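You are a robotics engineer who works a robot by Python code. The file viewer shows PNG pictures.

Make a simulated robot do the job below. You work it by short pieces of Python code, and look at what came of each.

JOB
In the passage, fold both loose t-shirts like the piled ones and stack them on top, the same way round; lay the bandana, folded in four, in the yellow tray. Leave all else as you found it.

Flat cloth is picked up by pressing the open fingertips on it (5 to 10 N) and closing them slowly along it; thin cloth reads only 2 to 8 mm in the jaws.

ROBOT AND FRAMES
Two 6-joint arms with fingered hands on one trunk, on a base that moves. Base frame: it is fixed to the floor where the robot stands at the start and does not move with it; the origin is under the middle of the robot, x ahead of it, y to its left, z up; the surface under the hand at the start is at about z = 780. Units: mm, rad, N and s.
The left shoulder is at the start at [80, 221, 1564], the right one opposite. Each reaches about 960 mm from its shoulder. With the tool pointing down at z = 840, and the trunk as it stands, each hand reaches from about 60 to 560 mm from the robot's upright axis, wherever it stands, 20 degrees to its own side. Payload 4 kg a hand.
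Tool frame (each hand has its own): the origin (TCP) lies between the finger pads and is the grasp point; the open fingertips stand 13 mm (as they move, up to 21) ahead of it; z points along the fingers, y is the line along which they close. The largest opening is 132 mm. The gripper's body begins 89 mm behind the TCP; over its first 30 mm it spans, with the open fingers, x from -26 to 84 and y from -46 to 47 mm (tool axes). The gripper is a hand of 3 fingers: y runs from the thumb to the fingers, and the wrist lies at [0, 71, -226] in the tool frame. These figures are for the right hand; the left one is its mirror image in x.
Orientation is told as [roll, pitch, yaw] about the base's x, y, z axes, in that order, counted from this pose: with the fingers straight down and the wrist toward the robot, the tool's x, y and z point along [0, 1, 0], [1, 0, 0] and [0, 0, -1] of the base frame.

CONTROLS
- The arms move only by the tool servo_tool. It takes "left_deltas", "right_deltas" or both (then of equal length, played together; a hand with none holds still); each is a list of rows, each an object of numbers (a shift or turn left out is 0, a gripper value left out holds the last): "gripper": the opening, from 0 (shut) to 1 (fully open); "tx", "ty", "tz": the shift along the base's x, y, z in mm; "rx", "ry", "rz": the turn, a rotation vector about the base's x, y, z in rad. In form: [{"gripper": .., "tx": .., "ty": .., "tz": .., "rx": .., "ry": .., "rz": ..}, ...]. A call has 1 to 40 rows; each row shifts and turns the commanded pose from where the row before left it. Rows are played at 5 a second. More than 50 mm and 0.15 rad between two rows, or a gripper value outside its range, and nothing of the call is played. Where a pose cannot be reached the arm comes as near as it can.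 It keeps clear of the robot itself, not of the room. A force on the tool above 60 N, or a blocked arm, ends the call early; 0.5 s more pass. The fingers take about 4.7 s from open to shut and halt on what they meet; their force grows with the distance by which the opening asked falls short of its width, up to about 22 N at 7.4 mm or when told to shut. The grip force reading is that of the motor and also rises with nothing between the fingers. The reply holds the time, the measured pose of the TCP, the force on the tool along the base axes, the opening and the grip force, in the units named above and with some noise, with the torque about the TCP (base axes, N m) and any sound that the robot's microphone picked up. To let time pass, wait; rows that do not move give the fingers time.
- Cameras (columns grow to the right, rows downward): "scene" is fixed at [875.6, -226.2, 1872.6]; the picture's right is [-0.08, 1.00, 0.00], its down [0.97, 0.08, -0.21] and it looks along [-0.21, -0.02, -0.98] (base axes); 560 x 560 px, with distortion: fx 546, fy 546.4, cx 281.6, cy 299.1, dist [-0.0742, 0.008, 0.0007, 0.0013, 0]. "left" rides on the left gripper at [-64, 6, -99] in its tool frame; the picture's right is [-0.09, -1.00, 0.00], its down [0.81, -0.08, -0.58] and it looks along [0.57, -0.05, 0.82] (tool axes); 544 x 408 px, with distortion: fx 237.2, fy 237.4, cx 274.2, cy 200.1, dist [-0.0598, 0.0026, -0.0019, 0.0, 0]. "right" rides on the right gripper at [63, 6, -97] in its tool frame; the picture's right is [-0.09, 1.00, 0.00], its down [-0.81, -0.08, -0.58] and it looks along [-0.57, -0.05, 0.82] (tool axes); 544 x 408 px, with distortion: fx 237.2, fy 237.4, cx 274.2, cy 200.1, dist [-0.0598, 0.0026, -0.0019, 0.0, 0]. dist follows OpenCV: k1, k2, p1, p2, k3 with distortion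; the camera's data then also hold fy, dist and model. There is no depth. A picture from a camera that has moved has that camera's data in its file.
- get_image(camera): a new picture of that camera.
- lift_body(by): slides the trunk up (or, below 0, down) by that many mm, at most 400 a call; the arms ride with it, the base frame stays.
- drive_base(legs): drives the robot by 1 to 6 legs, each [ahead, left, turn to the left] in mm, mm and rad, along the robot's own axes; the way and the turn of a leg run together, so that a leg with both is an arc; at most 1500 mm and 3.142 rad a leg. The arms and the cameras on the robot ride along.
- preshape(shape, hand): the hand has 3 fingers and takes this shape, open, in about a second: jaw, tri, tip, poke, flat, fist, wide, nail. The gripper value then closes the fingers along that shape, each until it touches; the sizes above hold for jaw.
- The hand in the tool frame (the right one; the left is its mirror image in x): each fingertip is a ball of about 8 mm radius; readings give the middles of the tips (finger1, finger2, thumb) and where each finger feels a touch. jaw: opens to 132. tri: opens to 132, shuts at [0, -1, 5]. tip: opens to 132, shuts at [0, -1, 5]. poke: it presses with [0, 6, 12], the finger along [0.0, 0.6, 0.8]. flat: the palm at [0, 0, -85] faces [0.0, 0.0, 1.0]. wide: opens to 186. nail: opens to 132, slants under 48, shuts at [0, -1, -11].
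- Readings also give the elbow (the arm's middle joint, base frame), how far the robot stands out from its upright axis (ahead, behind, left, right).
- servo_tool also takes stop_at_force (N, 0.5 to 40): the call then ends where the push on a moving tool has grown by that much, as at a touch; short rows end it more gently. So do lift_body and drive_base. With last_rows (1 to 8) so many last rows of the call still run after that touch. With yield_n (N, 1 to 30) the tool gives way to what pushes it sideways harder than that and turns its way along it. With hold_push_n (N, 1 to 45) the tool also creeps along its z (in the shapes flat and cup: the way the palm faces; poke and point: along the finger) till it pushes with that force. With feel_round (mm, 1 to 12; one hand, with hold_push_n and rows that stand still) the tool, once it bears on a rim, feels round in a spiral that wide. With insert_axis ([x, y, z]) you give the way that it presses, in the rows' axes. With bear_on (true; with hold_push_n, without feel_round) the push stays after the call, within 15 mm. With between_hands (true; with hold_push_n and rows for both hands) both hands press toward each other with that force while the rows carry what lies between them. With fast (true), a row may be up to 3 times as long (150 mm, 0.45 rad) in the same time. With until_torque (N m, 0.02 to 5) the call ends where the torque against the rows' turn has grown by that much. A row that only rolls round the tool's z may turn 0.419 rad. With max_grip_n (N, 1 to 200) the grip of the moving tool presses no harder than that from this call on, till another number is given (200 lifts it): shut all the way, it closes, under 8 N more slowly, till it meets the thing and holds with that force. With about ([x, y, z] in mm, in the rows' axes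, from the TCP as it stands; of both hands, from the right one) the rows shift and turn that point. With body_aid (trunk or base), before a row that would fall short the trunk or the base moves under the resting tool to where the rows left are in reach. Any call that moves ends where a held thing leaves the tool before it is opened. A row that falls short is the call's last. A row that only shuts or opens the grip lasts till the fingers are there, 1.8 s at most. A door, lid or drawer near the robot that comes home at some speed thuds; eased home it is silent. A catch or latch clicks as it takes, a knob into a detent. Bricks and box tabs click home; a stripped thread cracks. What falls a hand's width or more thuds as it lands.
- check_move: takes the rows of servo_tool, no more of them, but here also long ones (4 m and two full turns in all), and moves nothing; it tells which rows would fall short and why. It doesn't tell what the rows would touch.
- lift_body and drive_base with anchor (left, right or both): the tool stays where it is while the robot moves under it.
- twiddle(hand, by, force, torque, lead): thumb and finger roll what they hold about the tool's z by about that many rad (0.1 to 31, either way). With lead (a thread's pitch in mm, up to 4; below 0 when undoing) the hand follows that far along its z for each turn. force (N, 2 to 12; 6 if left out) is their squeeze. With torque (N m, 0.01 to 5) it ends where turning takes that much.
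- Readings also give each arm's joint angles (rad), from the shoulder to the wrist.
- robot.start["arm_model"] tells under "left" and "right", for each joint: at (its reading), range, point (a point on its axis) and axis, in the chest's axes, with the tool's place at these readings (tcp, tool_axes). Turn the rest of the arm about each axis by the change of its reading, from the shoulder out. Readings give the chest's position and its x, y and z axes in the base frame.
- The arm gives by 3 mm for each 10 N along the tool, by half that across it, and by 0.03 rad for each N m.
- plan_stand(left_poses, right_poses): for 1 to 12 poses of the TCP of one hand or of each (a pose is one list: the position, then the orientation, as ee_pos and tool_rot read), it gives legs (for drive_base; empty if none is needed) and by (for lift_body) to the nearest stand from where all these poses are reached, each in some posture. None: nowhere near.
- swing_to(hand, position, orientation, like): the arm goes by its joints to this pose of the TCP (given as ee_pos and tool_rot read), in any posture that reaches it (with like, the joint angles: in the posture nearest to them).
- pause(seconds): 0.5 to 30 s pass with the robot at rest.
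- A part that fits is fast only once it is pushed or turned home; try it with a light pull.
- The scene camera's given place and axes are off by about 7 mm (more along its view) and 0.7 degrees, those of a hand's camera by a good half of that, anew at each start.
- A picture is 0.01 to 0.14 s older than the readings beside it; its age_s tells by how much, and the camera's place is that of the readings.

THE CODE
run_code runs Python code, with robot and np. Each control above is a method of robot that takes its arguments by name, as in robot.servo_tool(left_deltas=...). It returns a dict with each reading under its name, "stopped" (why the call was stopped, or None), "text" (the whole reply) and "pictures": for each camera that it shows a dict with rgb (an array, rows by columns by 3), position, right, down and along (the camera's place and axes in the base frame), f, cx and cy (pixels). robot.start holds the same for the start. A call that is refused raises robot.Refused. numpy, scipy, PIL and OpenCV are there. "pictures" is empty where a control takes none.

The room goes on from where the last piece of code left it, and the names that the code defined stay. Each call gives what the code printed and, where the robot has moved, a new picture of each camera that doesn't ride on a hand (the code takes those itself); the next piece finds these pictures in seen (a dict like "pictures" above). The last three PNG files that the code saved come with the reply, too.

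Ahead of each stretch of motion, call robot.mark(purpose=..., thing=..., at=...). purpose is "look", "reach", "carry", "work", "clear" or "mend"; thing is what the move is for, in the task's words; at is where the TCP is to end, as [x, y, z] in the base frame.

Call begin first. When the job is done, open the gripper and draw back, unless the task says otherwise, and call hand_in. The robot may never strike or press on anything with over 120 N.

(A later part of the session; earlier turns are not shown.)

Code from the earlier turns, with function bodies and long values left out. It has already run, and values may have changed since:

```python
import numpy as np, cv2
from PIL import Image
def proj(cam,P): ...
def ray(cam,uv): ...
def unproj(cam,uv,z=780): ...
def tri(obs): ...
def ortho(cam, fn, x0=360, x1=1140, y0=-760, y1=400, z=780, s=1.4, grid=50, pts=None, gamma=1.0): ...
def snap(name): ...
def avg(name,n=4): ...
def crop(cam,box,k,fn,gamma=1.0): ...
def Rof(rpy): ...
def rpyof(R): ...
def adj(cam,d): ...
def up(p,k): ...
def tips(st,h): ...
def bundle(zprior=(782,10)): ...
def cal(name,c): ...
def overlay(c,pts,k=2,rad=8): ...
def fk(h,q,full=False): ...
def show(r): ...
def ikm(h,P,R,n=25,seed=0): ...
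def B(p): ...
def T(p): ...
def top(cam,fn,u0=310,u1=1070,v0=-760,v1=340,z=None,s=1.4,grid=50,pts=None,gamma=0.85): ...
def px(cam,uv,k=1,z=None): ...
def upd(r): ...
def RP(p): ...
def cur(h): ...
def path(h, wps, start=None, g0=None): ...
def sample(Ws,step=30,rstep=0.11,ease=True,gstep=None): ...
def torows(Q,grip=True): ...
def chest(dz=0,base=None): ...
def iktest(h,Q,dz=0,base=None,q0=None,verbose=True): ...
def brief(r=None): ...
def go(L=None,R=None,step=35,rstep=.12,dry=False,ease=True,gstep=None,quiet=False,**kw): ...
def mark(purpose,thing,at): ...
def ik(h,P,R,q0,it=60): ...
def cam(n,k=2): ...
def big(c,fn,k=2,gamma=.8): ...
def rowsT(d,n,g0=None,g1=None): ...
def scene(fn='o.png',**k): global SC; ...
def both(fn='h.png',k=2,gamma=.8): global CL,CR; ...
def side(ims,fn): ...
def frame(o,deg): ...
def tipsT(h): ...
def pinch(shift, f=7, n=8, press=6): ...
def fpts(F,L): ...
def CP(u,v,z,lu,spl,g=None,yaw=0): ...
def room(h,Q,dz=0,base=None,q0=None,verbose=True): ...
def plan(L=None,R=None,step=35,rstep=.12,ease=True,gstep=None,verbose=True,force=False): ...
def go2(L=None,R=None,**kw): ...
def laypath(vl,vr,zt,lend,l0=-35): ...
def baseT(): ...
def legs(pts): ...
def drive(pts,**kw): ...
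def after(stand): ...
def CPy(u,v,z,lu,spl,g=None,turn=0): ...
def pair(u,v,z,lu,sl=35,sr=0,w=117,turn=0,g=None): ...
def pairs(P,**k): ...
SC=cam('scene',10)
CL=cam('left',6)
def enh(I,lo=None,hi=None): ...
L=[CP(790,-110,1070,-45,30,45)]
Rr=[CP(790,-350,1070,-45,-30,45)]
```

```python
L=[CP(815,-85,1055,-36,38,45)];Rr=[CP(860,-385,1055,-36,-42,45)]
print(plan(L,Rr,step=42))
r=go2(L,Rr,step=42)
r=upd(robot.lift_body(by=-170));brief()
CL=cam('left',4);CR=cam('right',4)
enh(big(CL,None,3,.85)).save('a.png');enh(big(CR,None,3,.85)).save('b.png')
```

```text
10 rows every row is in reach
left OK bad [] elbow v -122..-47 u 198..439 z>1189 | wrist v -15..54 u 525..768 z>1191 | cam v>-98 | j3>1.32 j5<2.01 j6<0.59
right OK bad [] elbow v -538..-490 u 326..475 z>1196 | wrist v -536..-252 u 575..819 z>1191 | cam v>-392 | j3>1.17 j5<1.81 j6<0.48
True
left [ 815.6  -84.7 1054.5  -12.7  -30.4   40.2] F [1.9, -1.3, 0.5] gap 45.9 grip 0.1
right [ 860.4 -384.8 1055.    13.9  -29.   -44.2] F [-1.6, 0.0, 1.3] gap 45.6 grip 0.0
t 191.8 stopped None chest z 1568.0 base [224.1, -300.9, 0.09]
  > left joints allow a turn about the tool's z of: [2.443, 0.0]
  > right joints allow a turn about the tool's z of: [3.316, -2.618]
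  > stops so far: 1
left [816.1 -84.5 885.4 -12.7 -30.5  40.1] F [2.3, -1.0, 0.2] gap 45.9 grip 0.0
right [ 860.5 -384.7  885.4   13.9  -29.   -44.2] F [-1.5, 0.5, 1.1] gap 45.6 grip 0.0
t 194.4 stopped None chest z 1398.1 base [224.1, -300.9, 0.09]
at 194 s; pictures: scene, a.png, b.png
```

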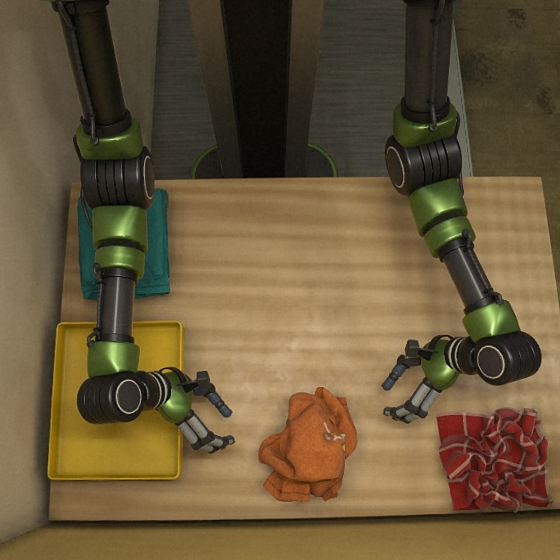

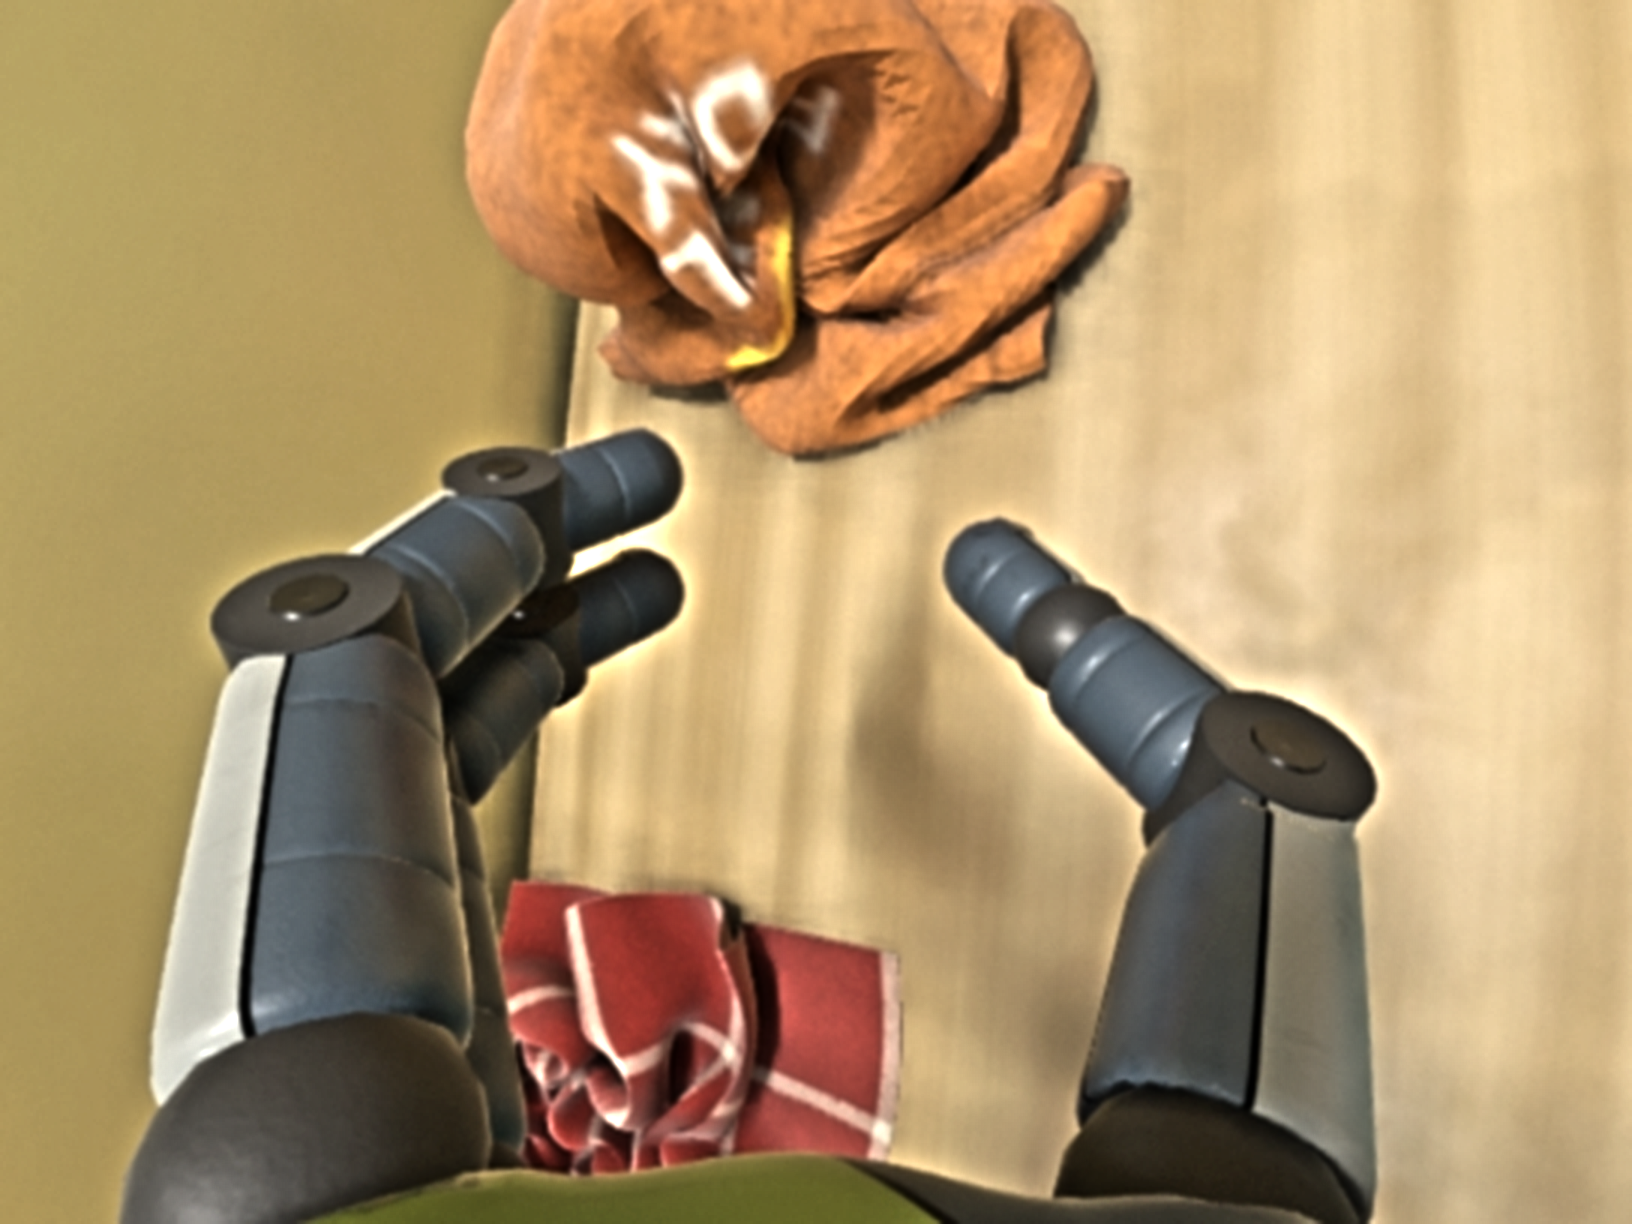

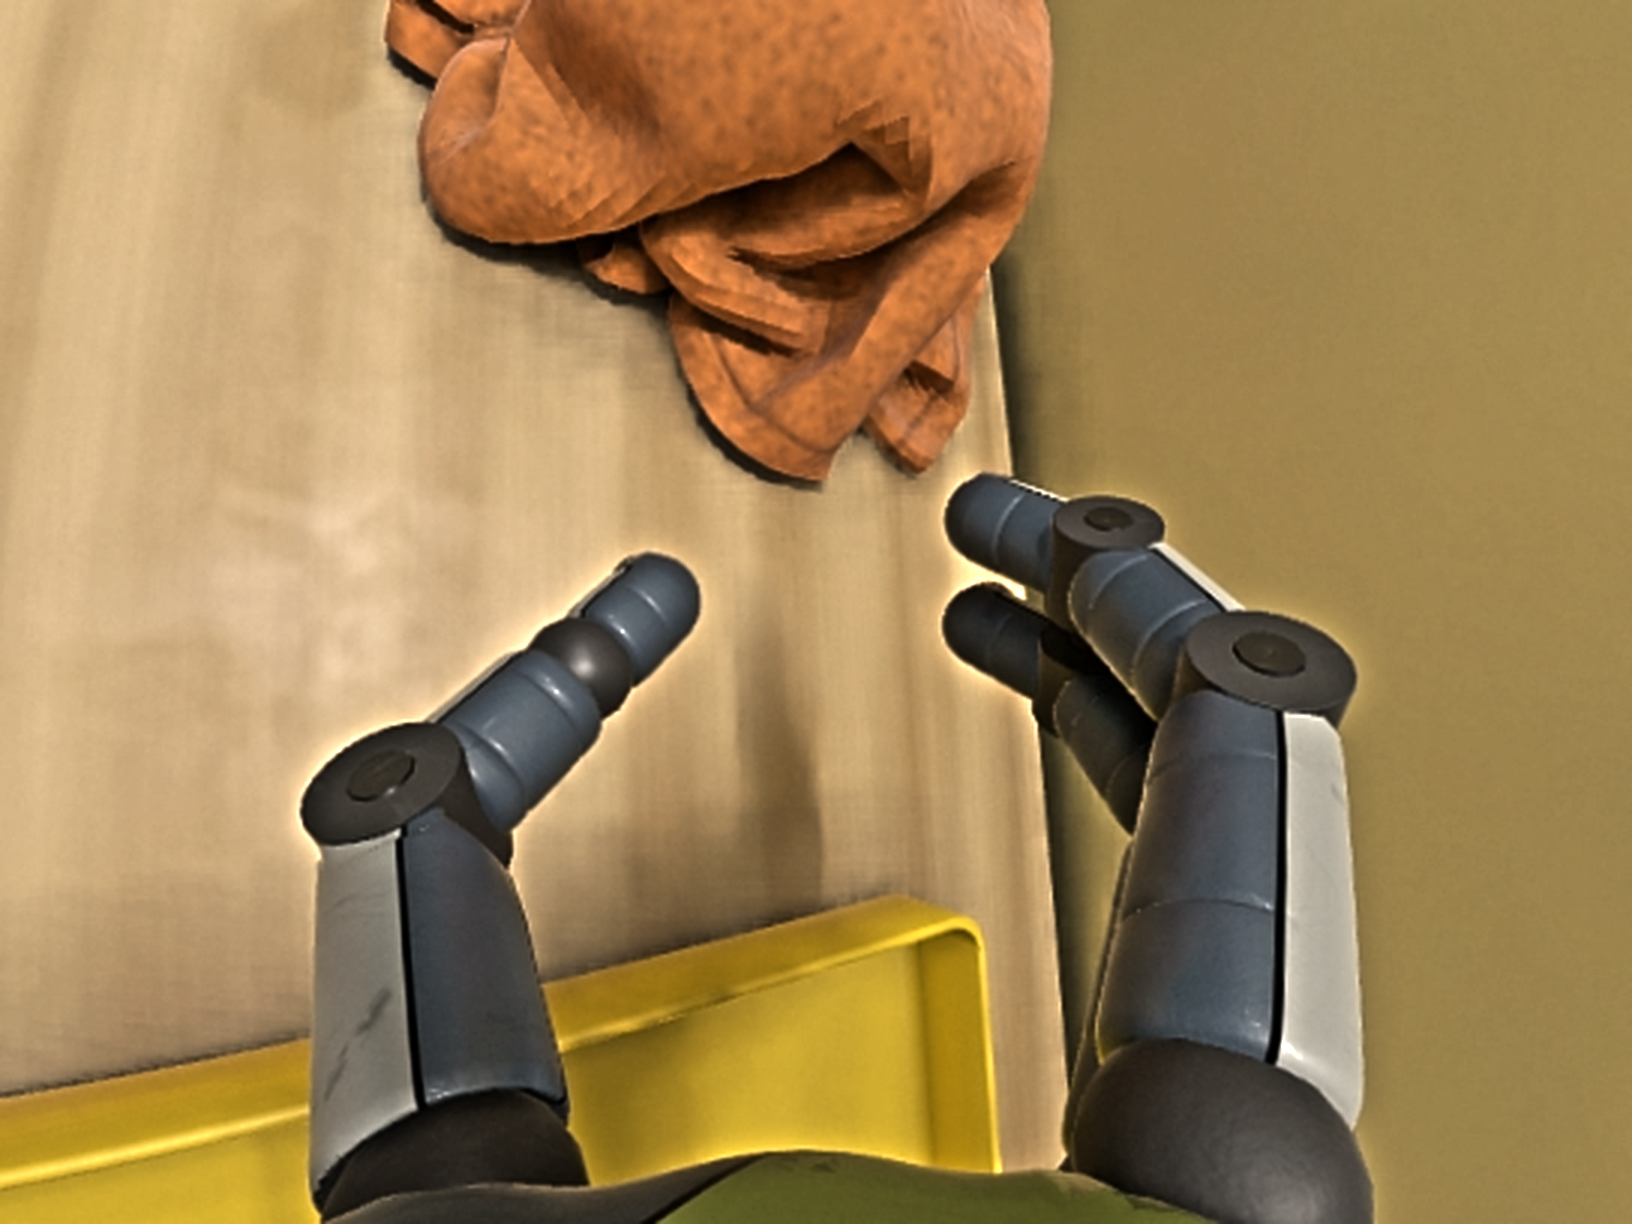

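```python
SC=cam('scene',8)
side([enh(top(CR,None,860,1000,-350,-240,z=788,s=7,grid=10)),enh(top(SC,None,860,1000,-350,-240,z=788,s=7,grid=10))],'a.png')
def triT(c1,uv1,k1,c2,pT,z):
    P,e=tri([(c1,up(uv1,k1)),(c2,proj(c2,B([pT[0],pT[1],z])))]);return T(P).round(1),np.round(e[0],1)
print('corner',triT(CR,(822,482),3,SC,(927,-326),790))
print('cuff corner',triT(CR,(922,472),3,SC,(972,-319),790))
print('stitch knee',triT(CR,(755,405),3,SC,(902,-318),790))
print('stitch end',triT(CR,(838,452),3,SC,(929,-319),790))
```

```text
corner (array([ 927.3, -326.2,  787.4]), np.float64(0.2))
cuff corner (array([ 971.9, -318.8,  790.4]), np.float64(0.2))
stitch knee (array([ 897.3, -313.8,  804.6]), np.float64(5.6))
stitch end (array([ 928.4, -318.7,  797.4]), np.float64(0.2))
at 194 s; pictures: a.png
```

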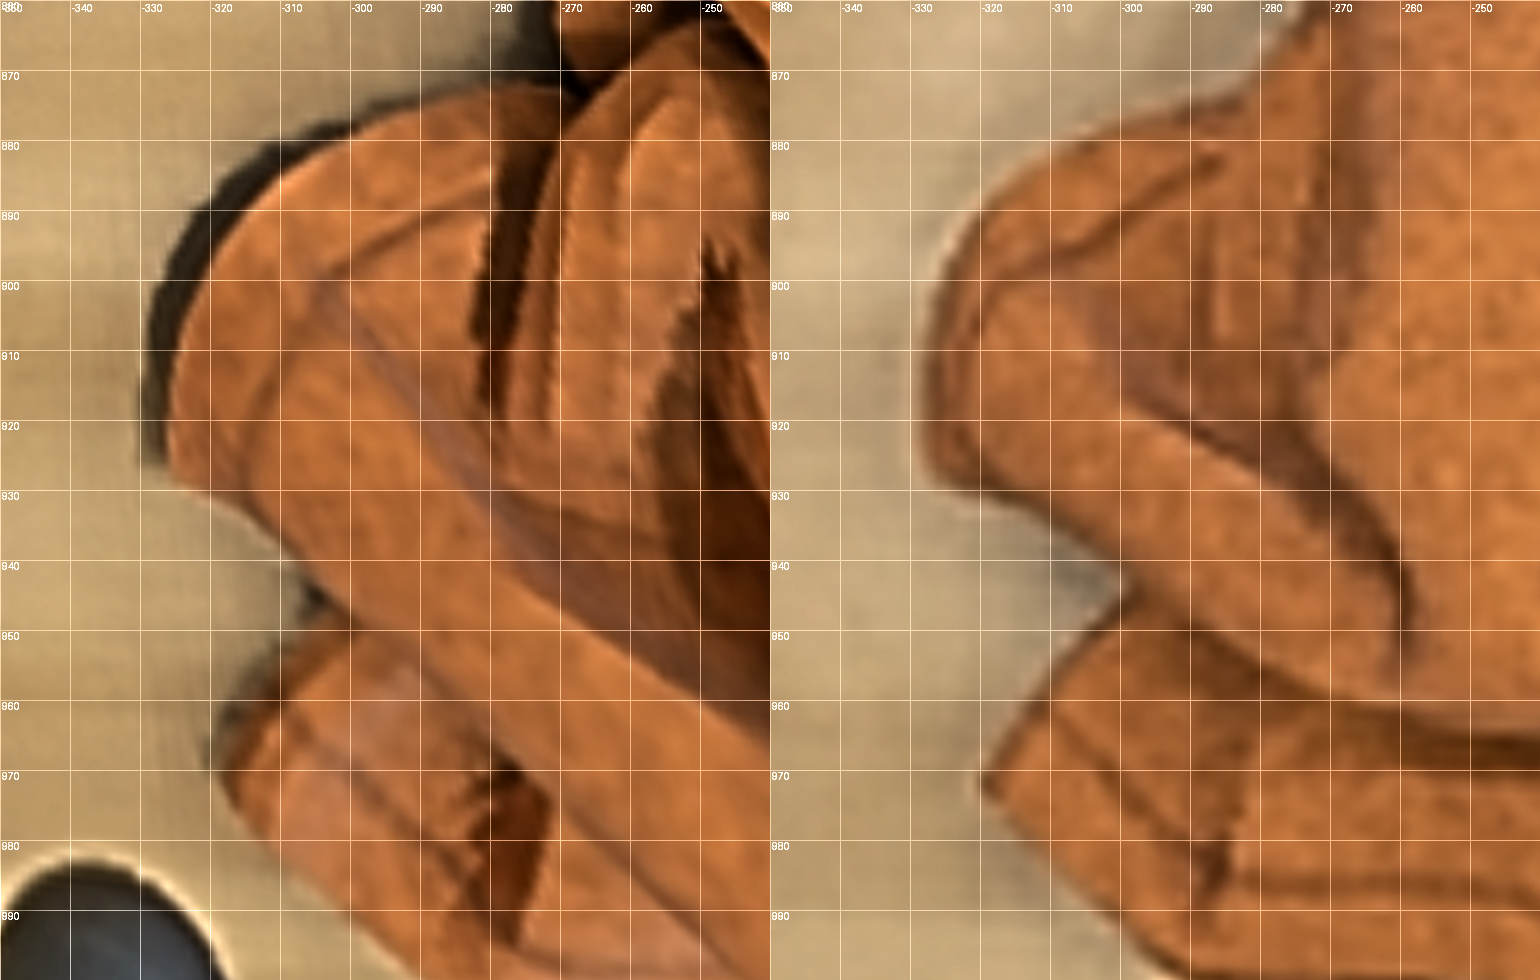

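```python
def tipsP(h,p,g):
    hw=g/2+8.3;sx=1 if h=='right' else -1
    t=np.array([[12*sx,hw,5],[-12*sx,hw,5],[0,-hw,4]]);return (np.array(p[:3],float)+T(t@RP(p).T)).round(1)
for dz in(0,-40,-70):
  for lu,sp in((-12,-25),(-18,-25),(-15,-32)):
    Q=np.array([CPy(912,-325,850,lu,sp,42,-38),CPy(918,-314,801,lu,sp,42,-38)],float)
    print(dz,lu,sp,end=' ');room('right',Q,dz)
print(tipsP('right',CPy(918,-314,801,-15,-28,42,-38),42))
```

```text
0 -12 -25 right OK bad [(1, 6, np.float64(0.01))] elbow v -484..-467 u 545..603 z>1138 | wrist v -417..-407 u 873..874 z>1019 | cam v>-289 | j3>0.05 j5<1.55 j6<0.63
0 -18 -25 right OK bad [] elbow v -480..-468 u 526..557 z>1120 | wrist v -403..-392 u 857..863 z>1017 | cam v>-281 | j3>0.49 j5<1.53 j6<0.65
0 -15 -32 right OK bad [] elbow v -493..-483 u 520..552 z>1113 | wrist v -431..-420 u 853..859 z>1004 | cam v>-297 | j3>0.51 j5<1.51 j6<0.54
-40 -12 -25 right OK bad [] elbow v -485..-477 u 538..559 z>1091 | wrist v -417..-406 u 874..880 z>1016 | cam v>-289 | j3>0.61 j5<1.67 j6<0.71
-40 -18 -25 right OK bad [] elbow v -481..-473 u 522..537 z>1077 | wrist v -403..-392 u 857..863 z>1017 | cam v>-281 | j3>0.76 j5<1.64 j6<0.72
-40 -15 -32 right OK bad [] elbow v -494..-487 u 515..531 z>1069 | wrist v -431..-420 u 853..859 z>1004 | cam v>-297 | j3>0.78 j5<1.62 j6<0.62
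-70 -12 -25 right OK bad [] elbow v -486..-479 u 537..549 z>1060 | wrist v -417..-406 u 874..880 z>1016 | cam v>-289 | j3>0.77 j5<1.74 j6<0.76
-70 -18 -25 right OK bad [] elbow v -481..-475 u 522..531 z>1047 | wrist v -403..-392 u 857..863 z>1017 | cam v>-281 | j3>0.89 j5<1.71 j6<0.76
-70 -15 -32 right OK bad [] elbow v -494..-488 u 515..525 z>1039 | wrist v -431..-420 u 853..859 z>1004 | cam v>-297 | j3>0.91 j5<1.69 j6<0.67
[[ 948.  -321.   809.8]
 [ 937.3 -339.5  798.9]
 [ 897.6 -295.7  790. ]]
at 194 s; pictures: none, as the robot has not moved
```

```python
mark('reach','orange t-shirt',[920,-311,803])
Rr=[CPy(895,-345,865,-22,-34,43,-22),CPy(912,-320,832,-16,-30,42,-38),CPy(920,-311,804,-16,-30,42,-38)]
r=go2(None,Rr,step=22)
CR=cam('right',3);enh(big(CR,None,2,.8)).save('b.png');print(tipsT('right').round(1))
```

```text
left [815.5 -84.5 884.7 -12.7 -30.6  40.1] F [2.3, -1.0, 0.5] gap 45.9 grip 0.0
right [ 919.9 -310.8  804.3  -33.5  -30.3  -15.2] F [-1.7, 0.4, 3.3] gap 42.5 grip 0.0
t 197.2 stopped None chest z 1398.3 base [224.1, -300.9, 0.09]
  > right joints allow a turn about the tool's z of: [2.094, -3.84]
  > stops so far: 1
[[ 949.8 -317.8  813.8]
 [ 938.6 -335.5  802.4]
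 [ 898.  -292.9  792.8]]
at 198 s; pictures: scene, b.png
```

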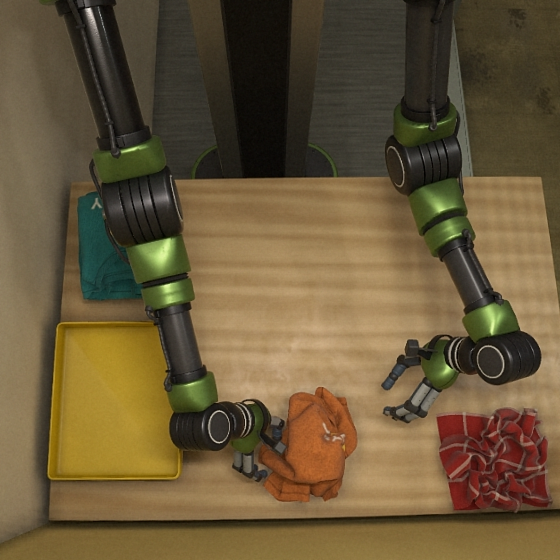

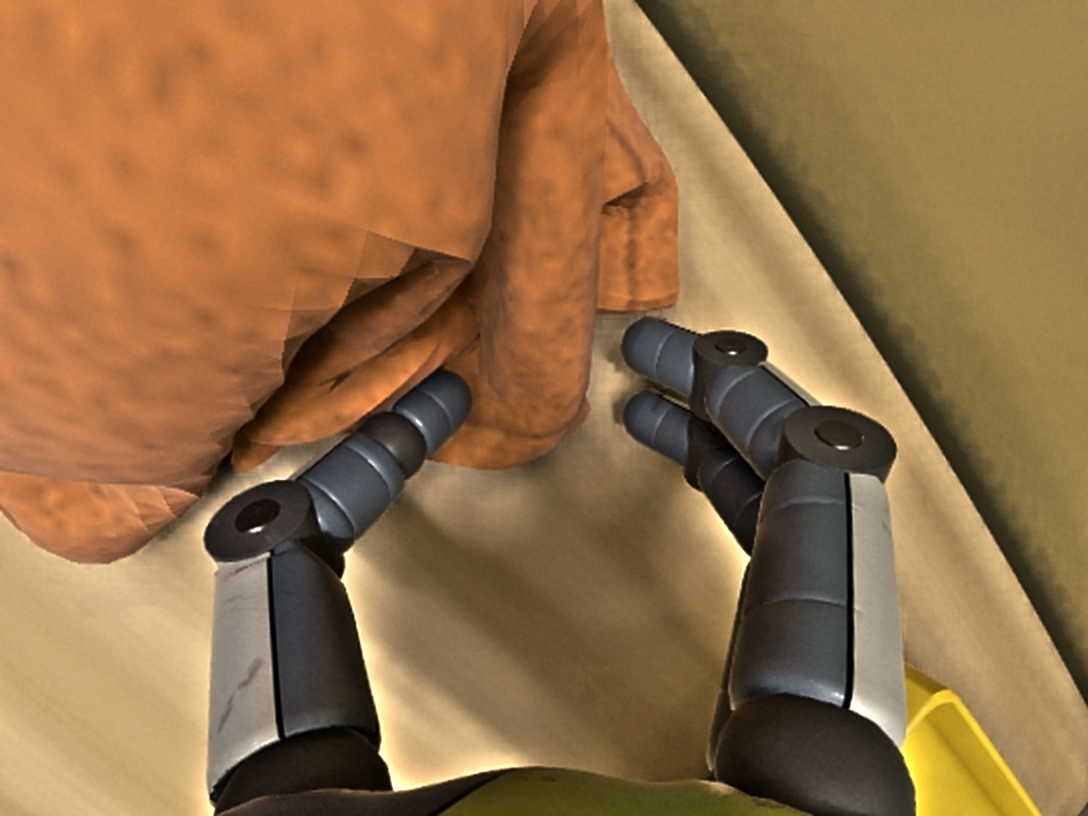

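```python
r=go2(None,[CPy(920,-310,800.5,-15,-30,8,-38),CPy(920,-310,800.5,-15,-30,0,-38)],gstep=4.5)
mark('work','orange t-shirt',[620,-300,1340])
r=upd(robot.lift_body(by=188));brief()
both(gamma=.8)
```

```text
left [815.9 -84.3 884.4 -12.7 -30.5  40.1] F [2.4, -0.9, 0.3] gap 45.9 grip 0.1
right [ 920.2 -309.5  799.8  -33.6  -29.4  -15.7] F [-0.8, 0.5, 1.1] gap 8.8 grip 21.8
t 200.3 stopped None chest z 1398.2 base [224.1, -300.9, 0.09]
  > left_mean force: [2.43, -1.05, 0.24]
  > right_mean force: [-1.0, 0.51, 1.05]
  > right joints allow a turn about the tool's z of: [2.094, -0.349]
  > stops so far: 1
left [ 815.6  -84.3 1071.6  -12.7  -30.5   40.1] F [2.3, -1.3, 0.3] gap 45.9 grip 0.2
right [ 921.1 -309.6  987.5  -33.7  -29.5  -15.6] F [-1.0, 0.9, 0.2] gap 8.2 grip 21.6
t 203.3 stopped None chest z 1586.0 base [224.1, -300.9, 0.09]
at 204 s; pictures: scene, h.png
```

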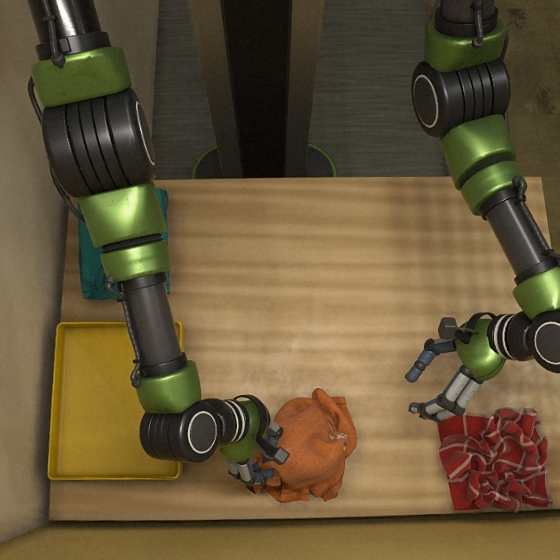

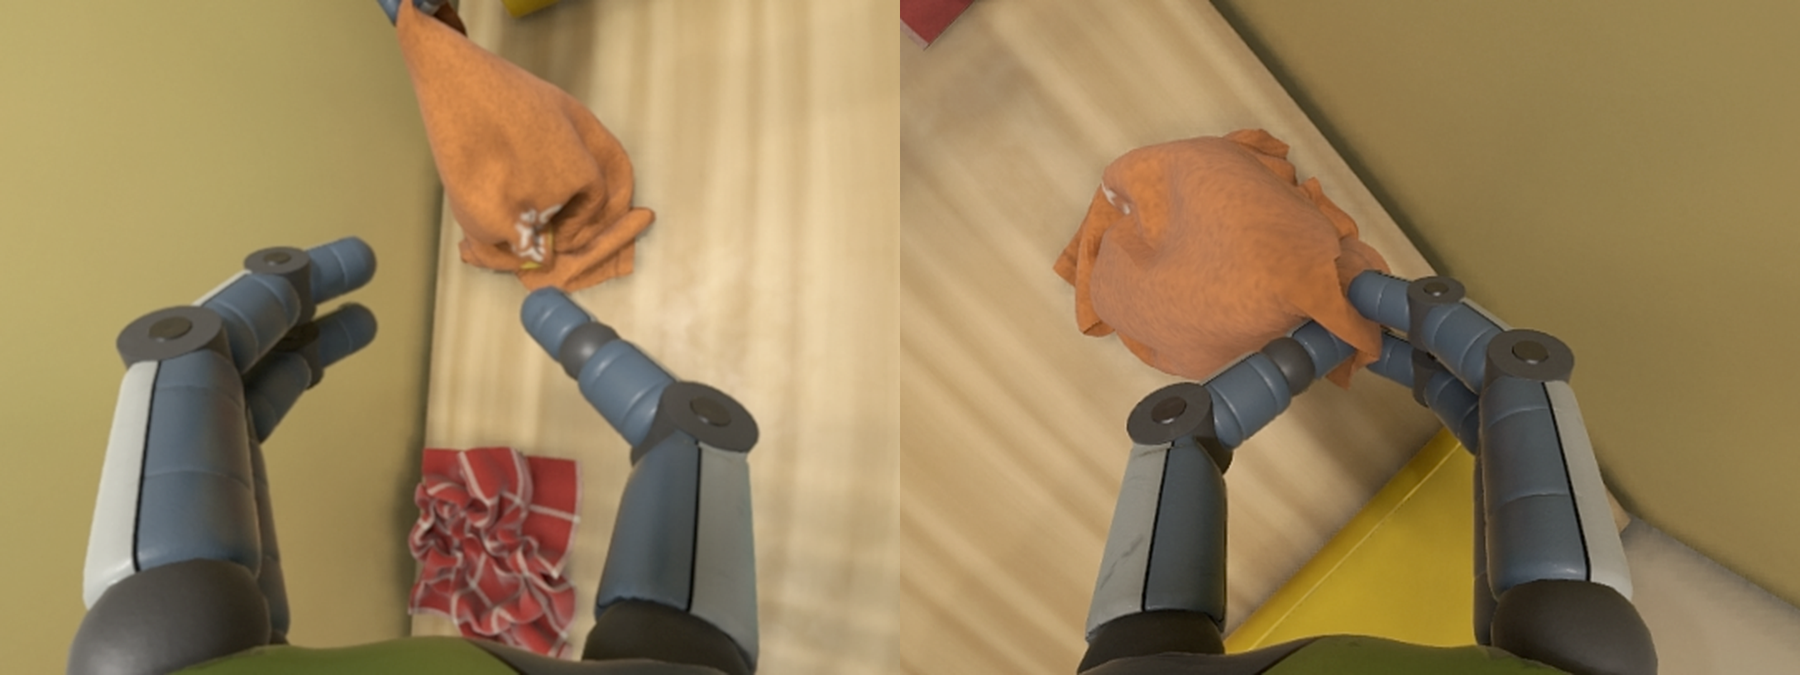

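```python
Rr=[CPy(880,-305,1130,-40,-28,0,-25),CPy(800,-300,1290,-62,-22,0,-10),CPy(740,-300,1375,-75,-20,0,0)]
L=[CP(720,-70,1075,-50,42,48),CP(620,-90,1080,-68,50,50),CP(560,-130,1080,-80,55,50)]
print(plan(L,Rr,step=32))
r=go2(L,Rr,step=32)
r=upd(robot.pause(seconds=1.5))
both(gamma=.8)
def upright(c,k=2,gamma=.8):
    I=big(c,None,k,gamma);zx,zy=c['right'][2],c['down'][2]
    return I.rotate(np.degrees(np.arctan2(zx,-zy)),expand=True,resample=Image.BICUBIC)
enh(upright(CL,3)).save('a.png')
```

```text
16 rows every row is in reach
left OK bad [] elbow v -172..-47 u 191..439 z>1207 | wrist v 54..86 u 445..768 z>1172 | cam v>-94 | j3>1.34 j5<1.99 j6<1.58
right OK bad [] elbow v -482..-475 u 374..567 z>1224 | wrist v -410..-357 u 554..865 z>1194 | cam v>-278 | j3>0.39 j5<1.97 j6<0.53
True
left [ 560.  -129.7 1081.7  -47.3  -47.6   69.3] F [4.8, -1.6, 0.2] gap 49.0 grip 0.1
right [ 738.9 -300.9 1375.8   15.1  -70.9  -26.7] F [-3.3, 2.2, 0.8] gap 7.5 grip 21.6
t 207.8 stopped None chest z 1586.0 base [224.1, -300.9, 0.09]
  > left joints allow a turn about the tool's z of: [0.175, -0.349]
  > right joints allow a turn about the tool's z of: [2.618, -3.142]
  > stops so far: 1
at 211 s; pictures: scene, h.png, a.png
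```

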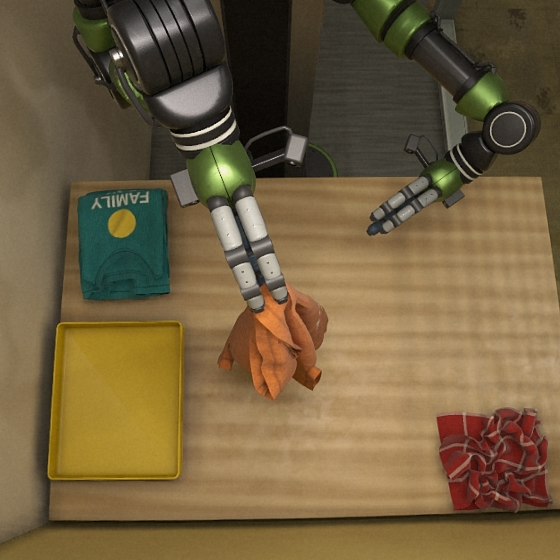

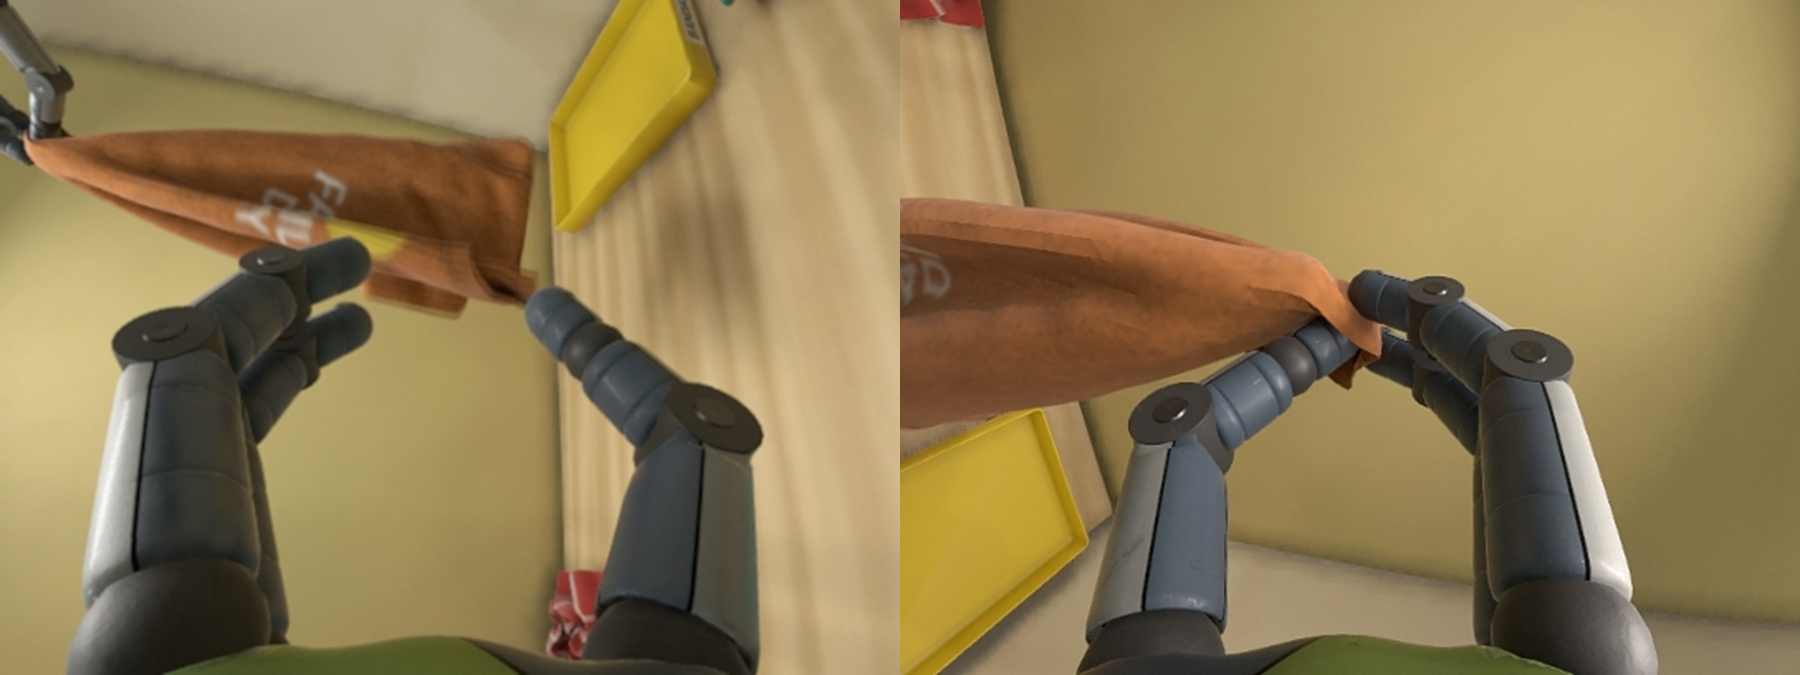

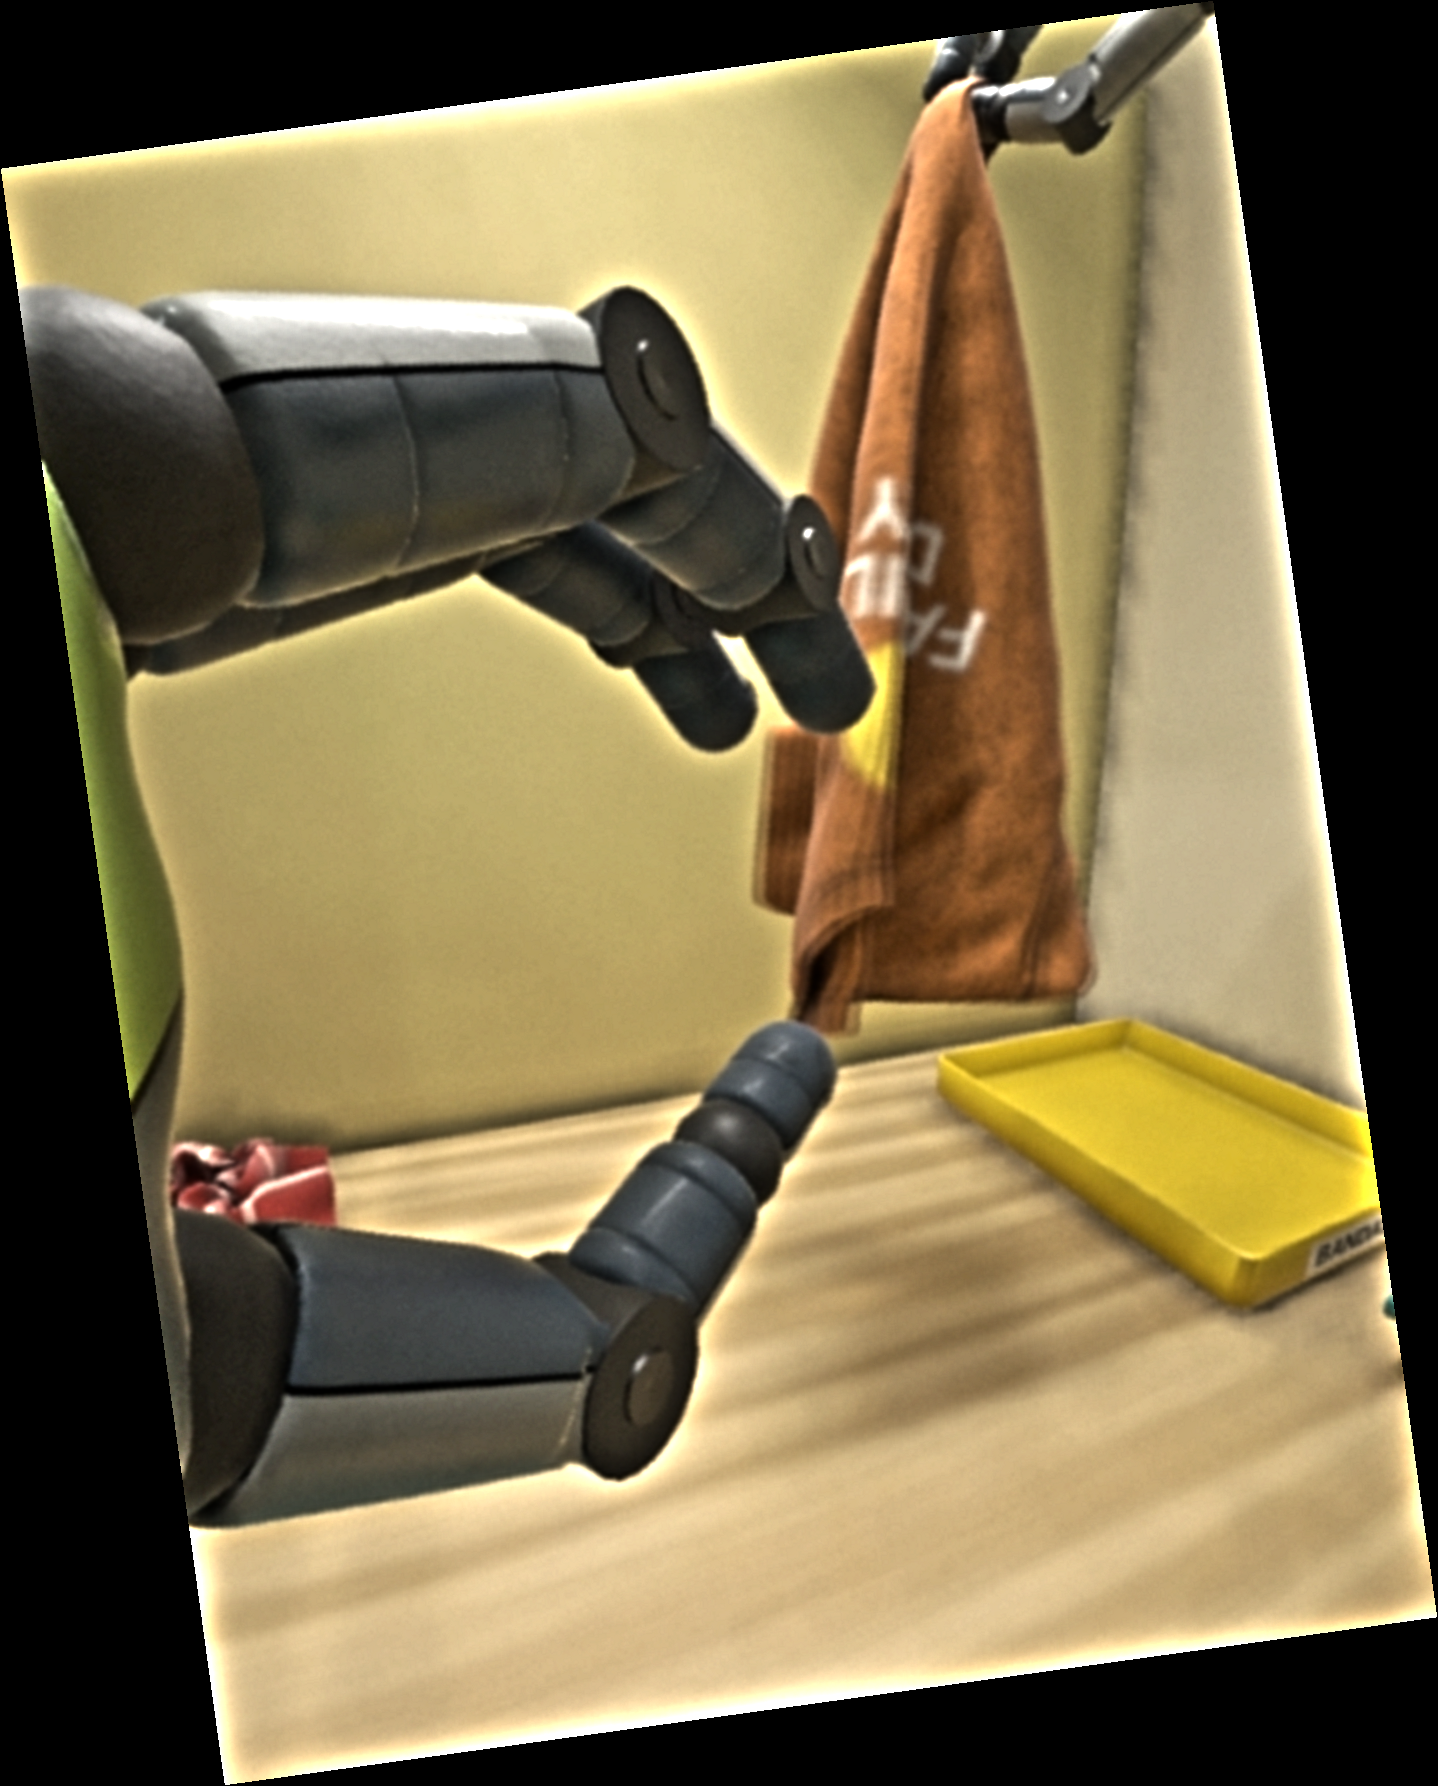

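```python
r=upd(robot.pause(seconds=2))
SC=cam('scene',3);CL=cam('left',1);CR=cam('right',1)
enh(crop(SC,(205,270,345,410),8,None,.8)).save('a.png')
enh(crop(CL,(0,60,340,210),5,None,.75).rotate(-90,expand=True)).save('b.png')
enh(crop(CR,(0,100,340,280),5,None,.8)).save('c.png')
```

```text
at 213 s; pictures: scene, a.png, b.png, c.png
```

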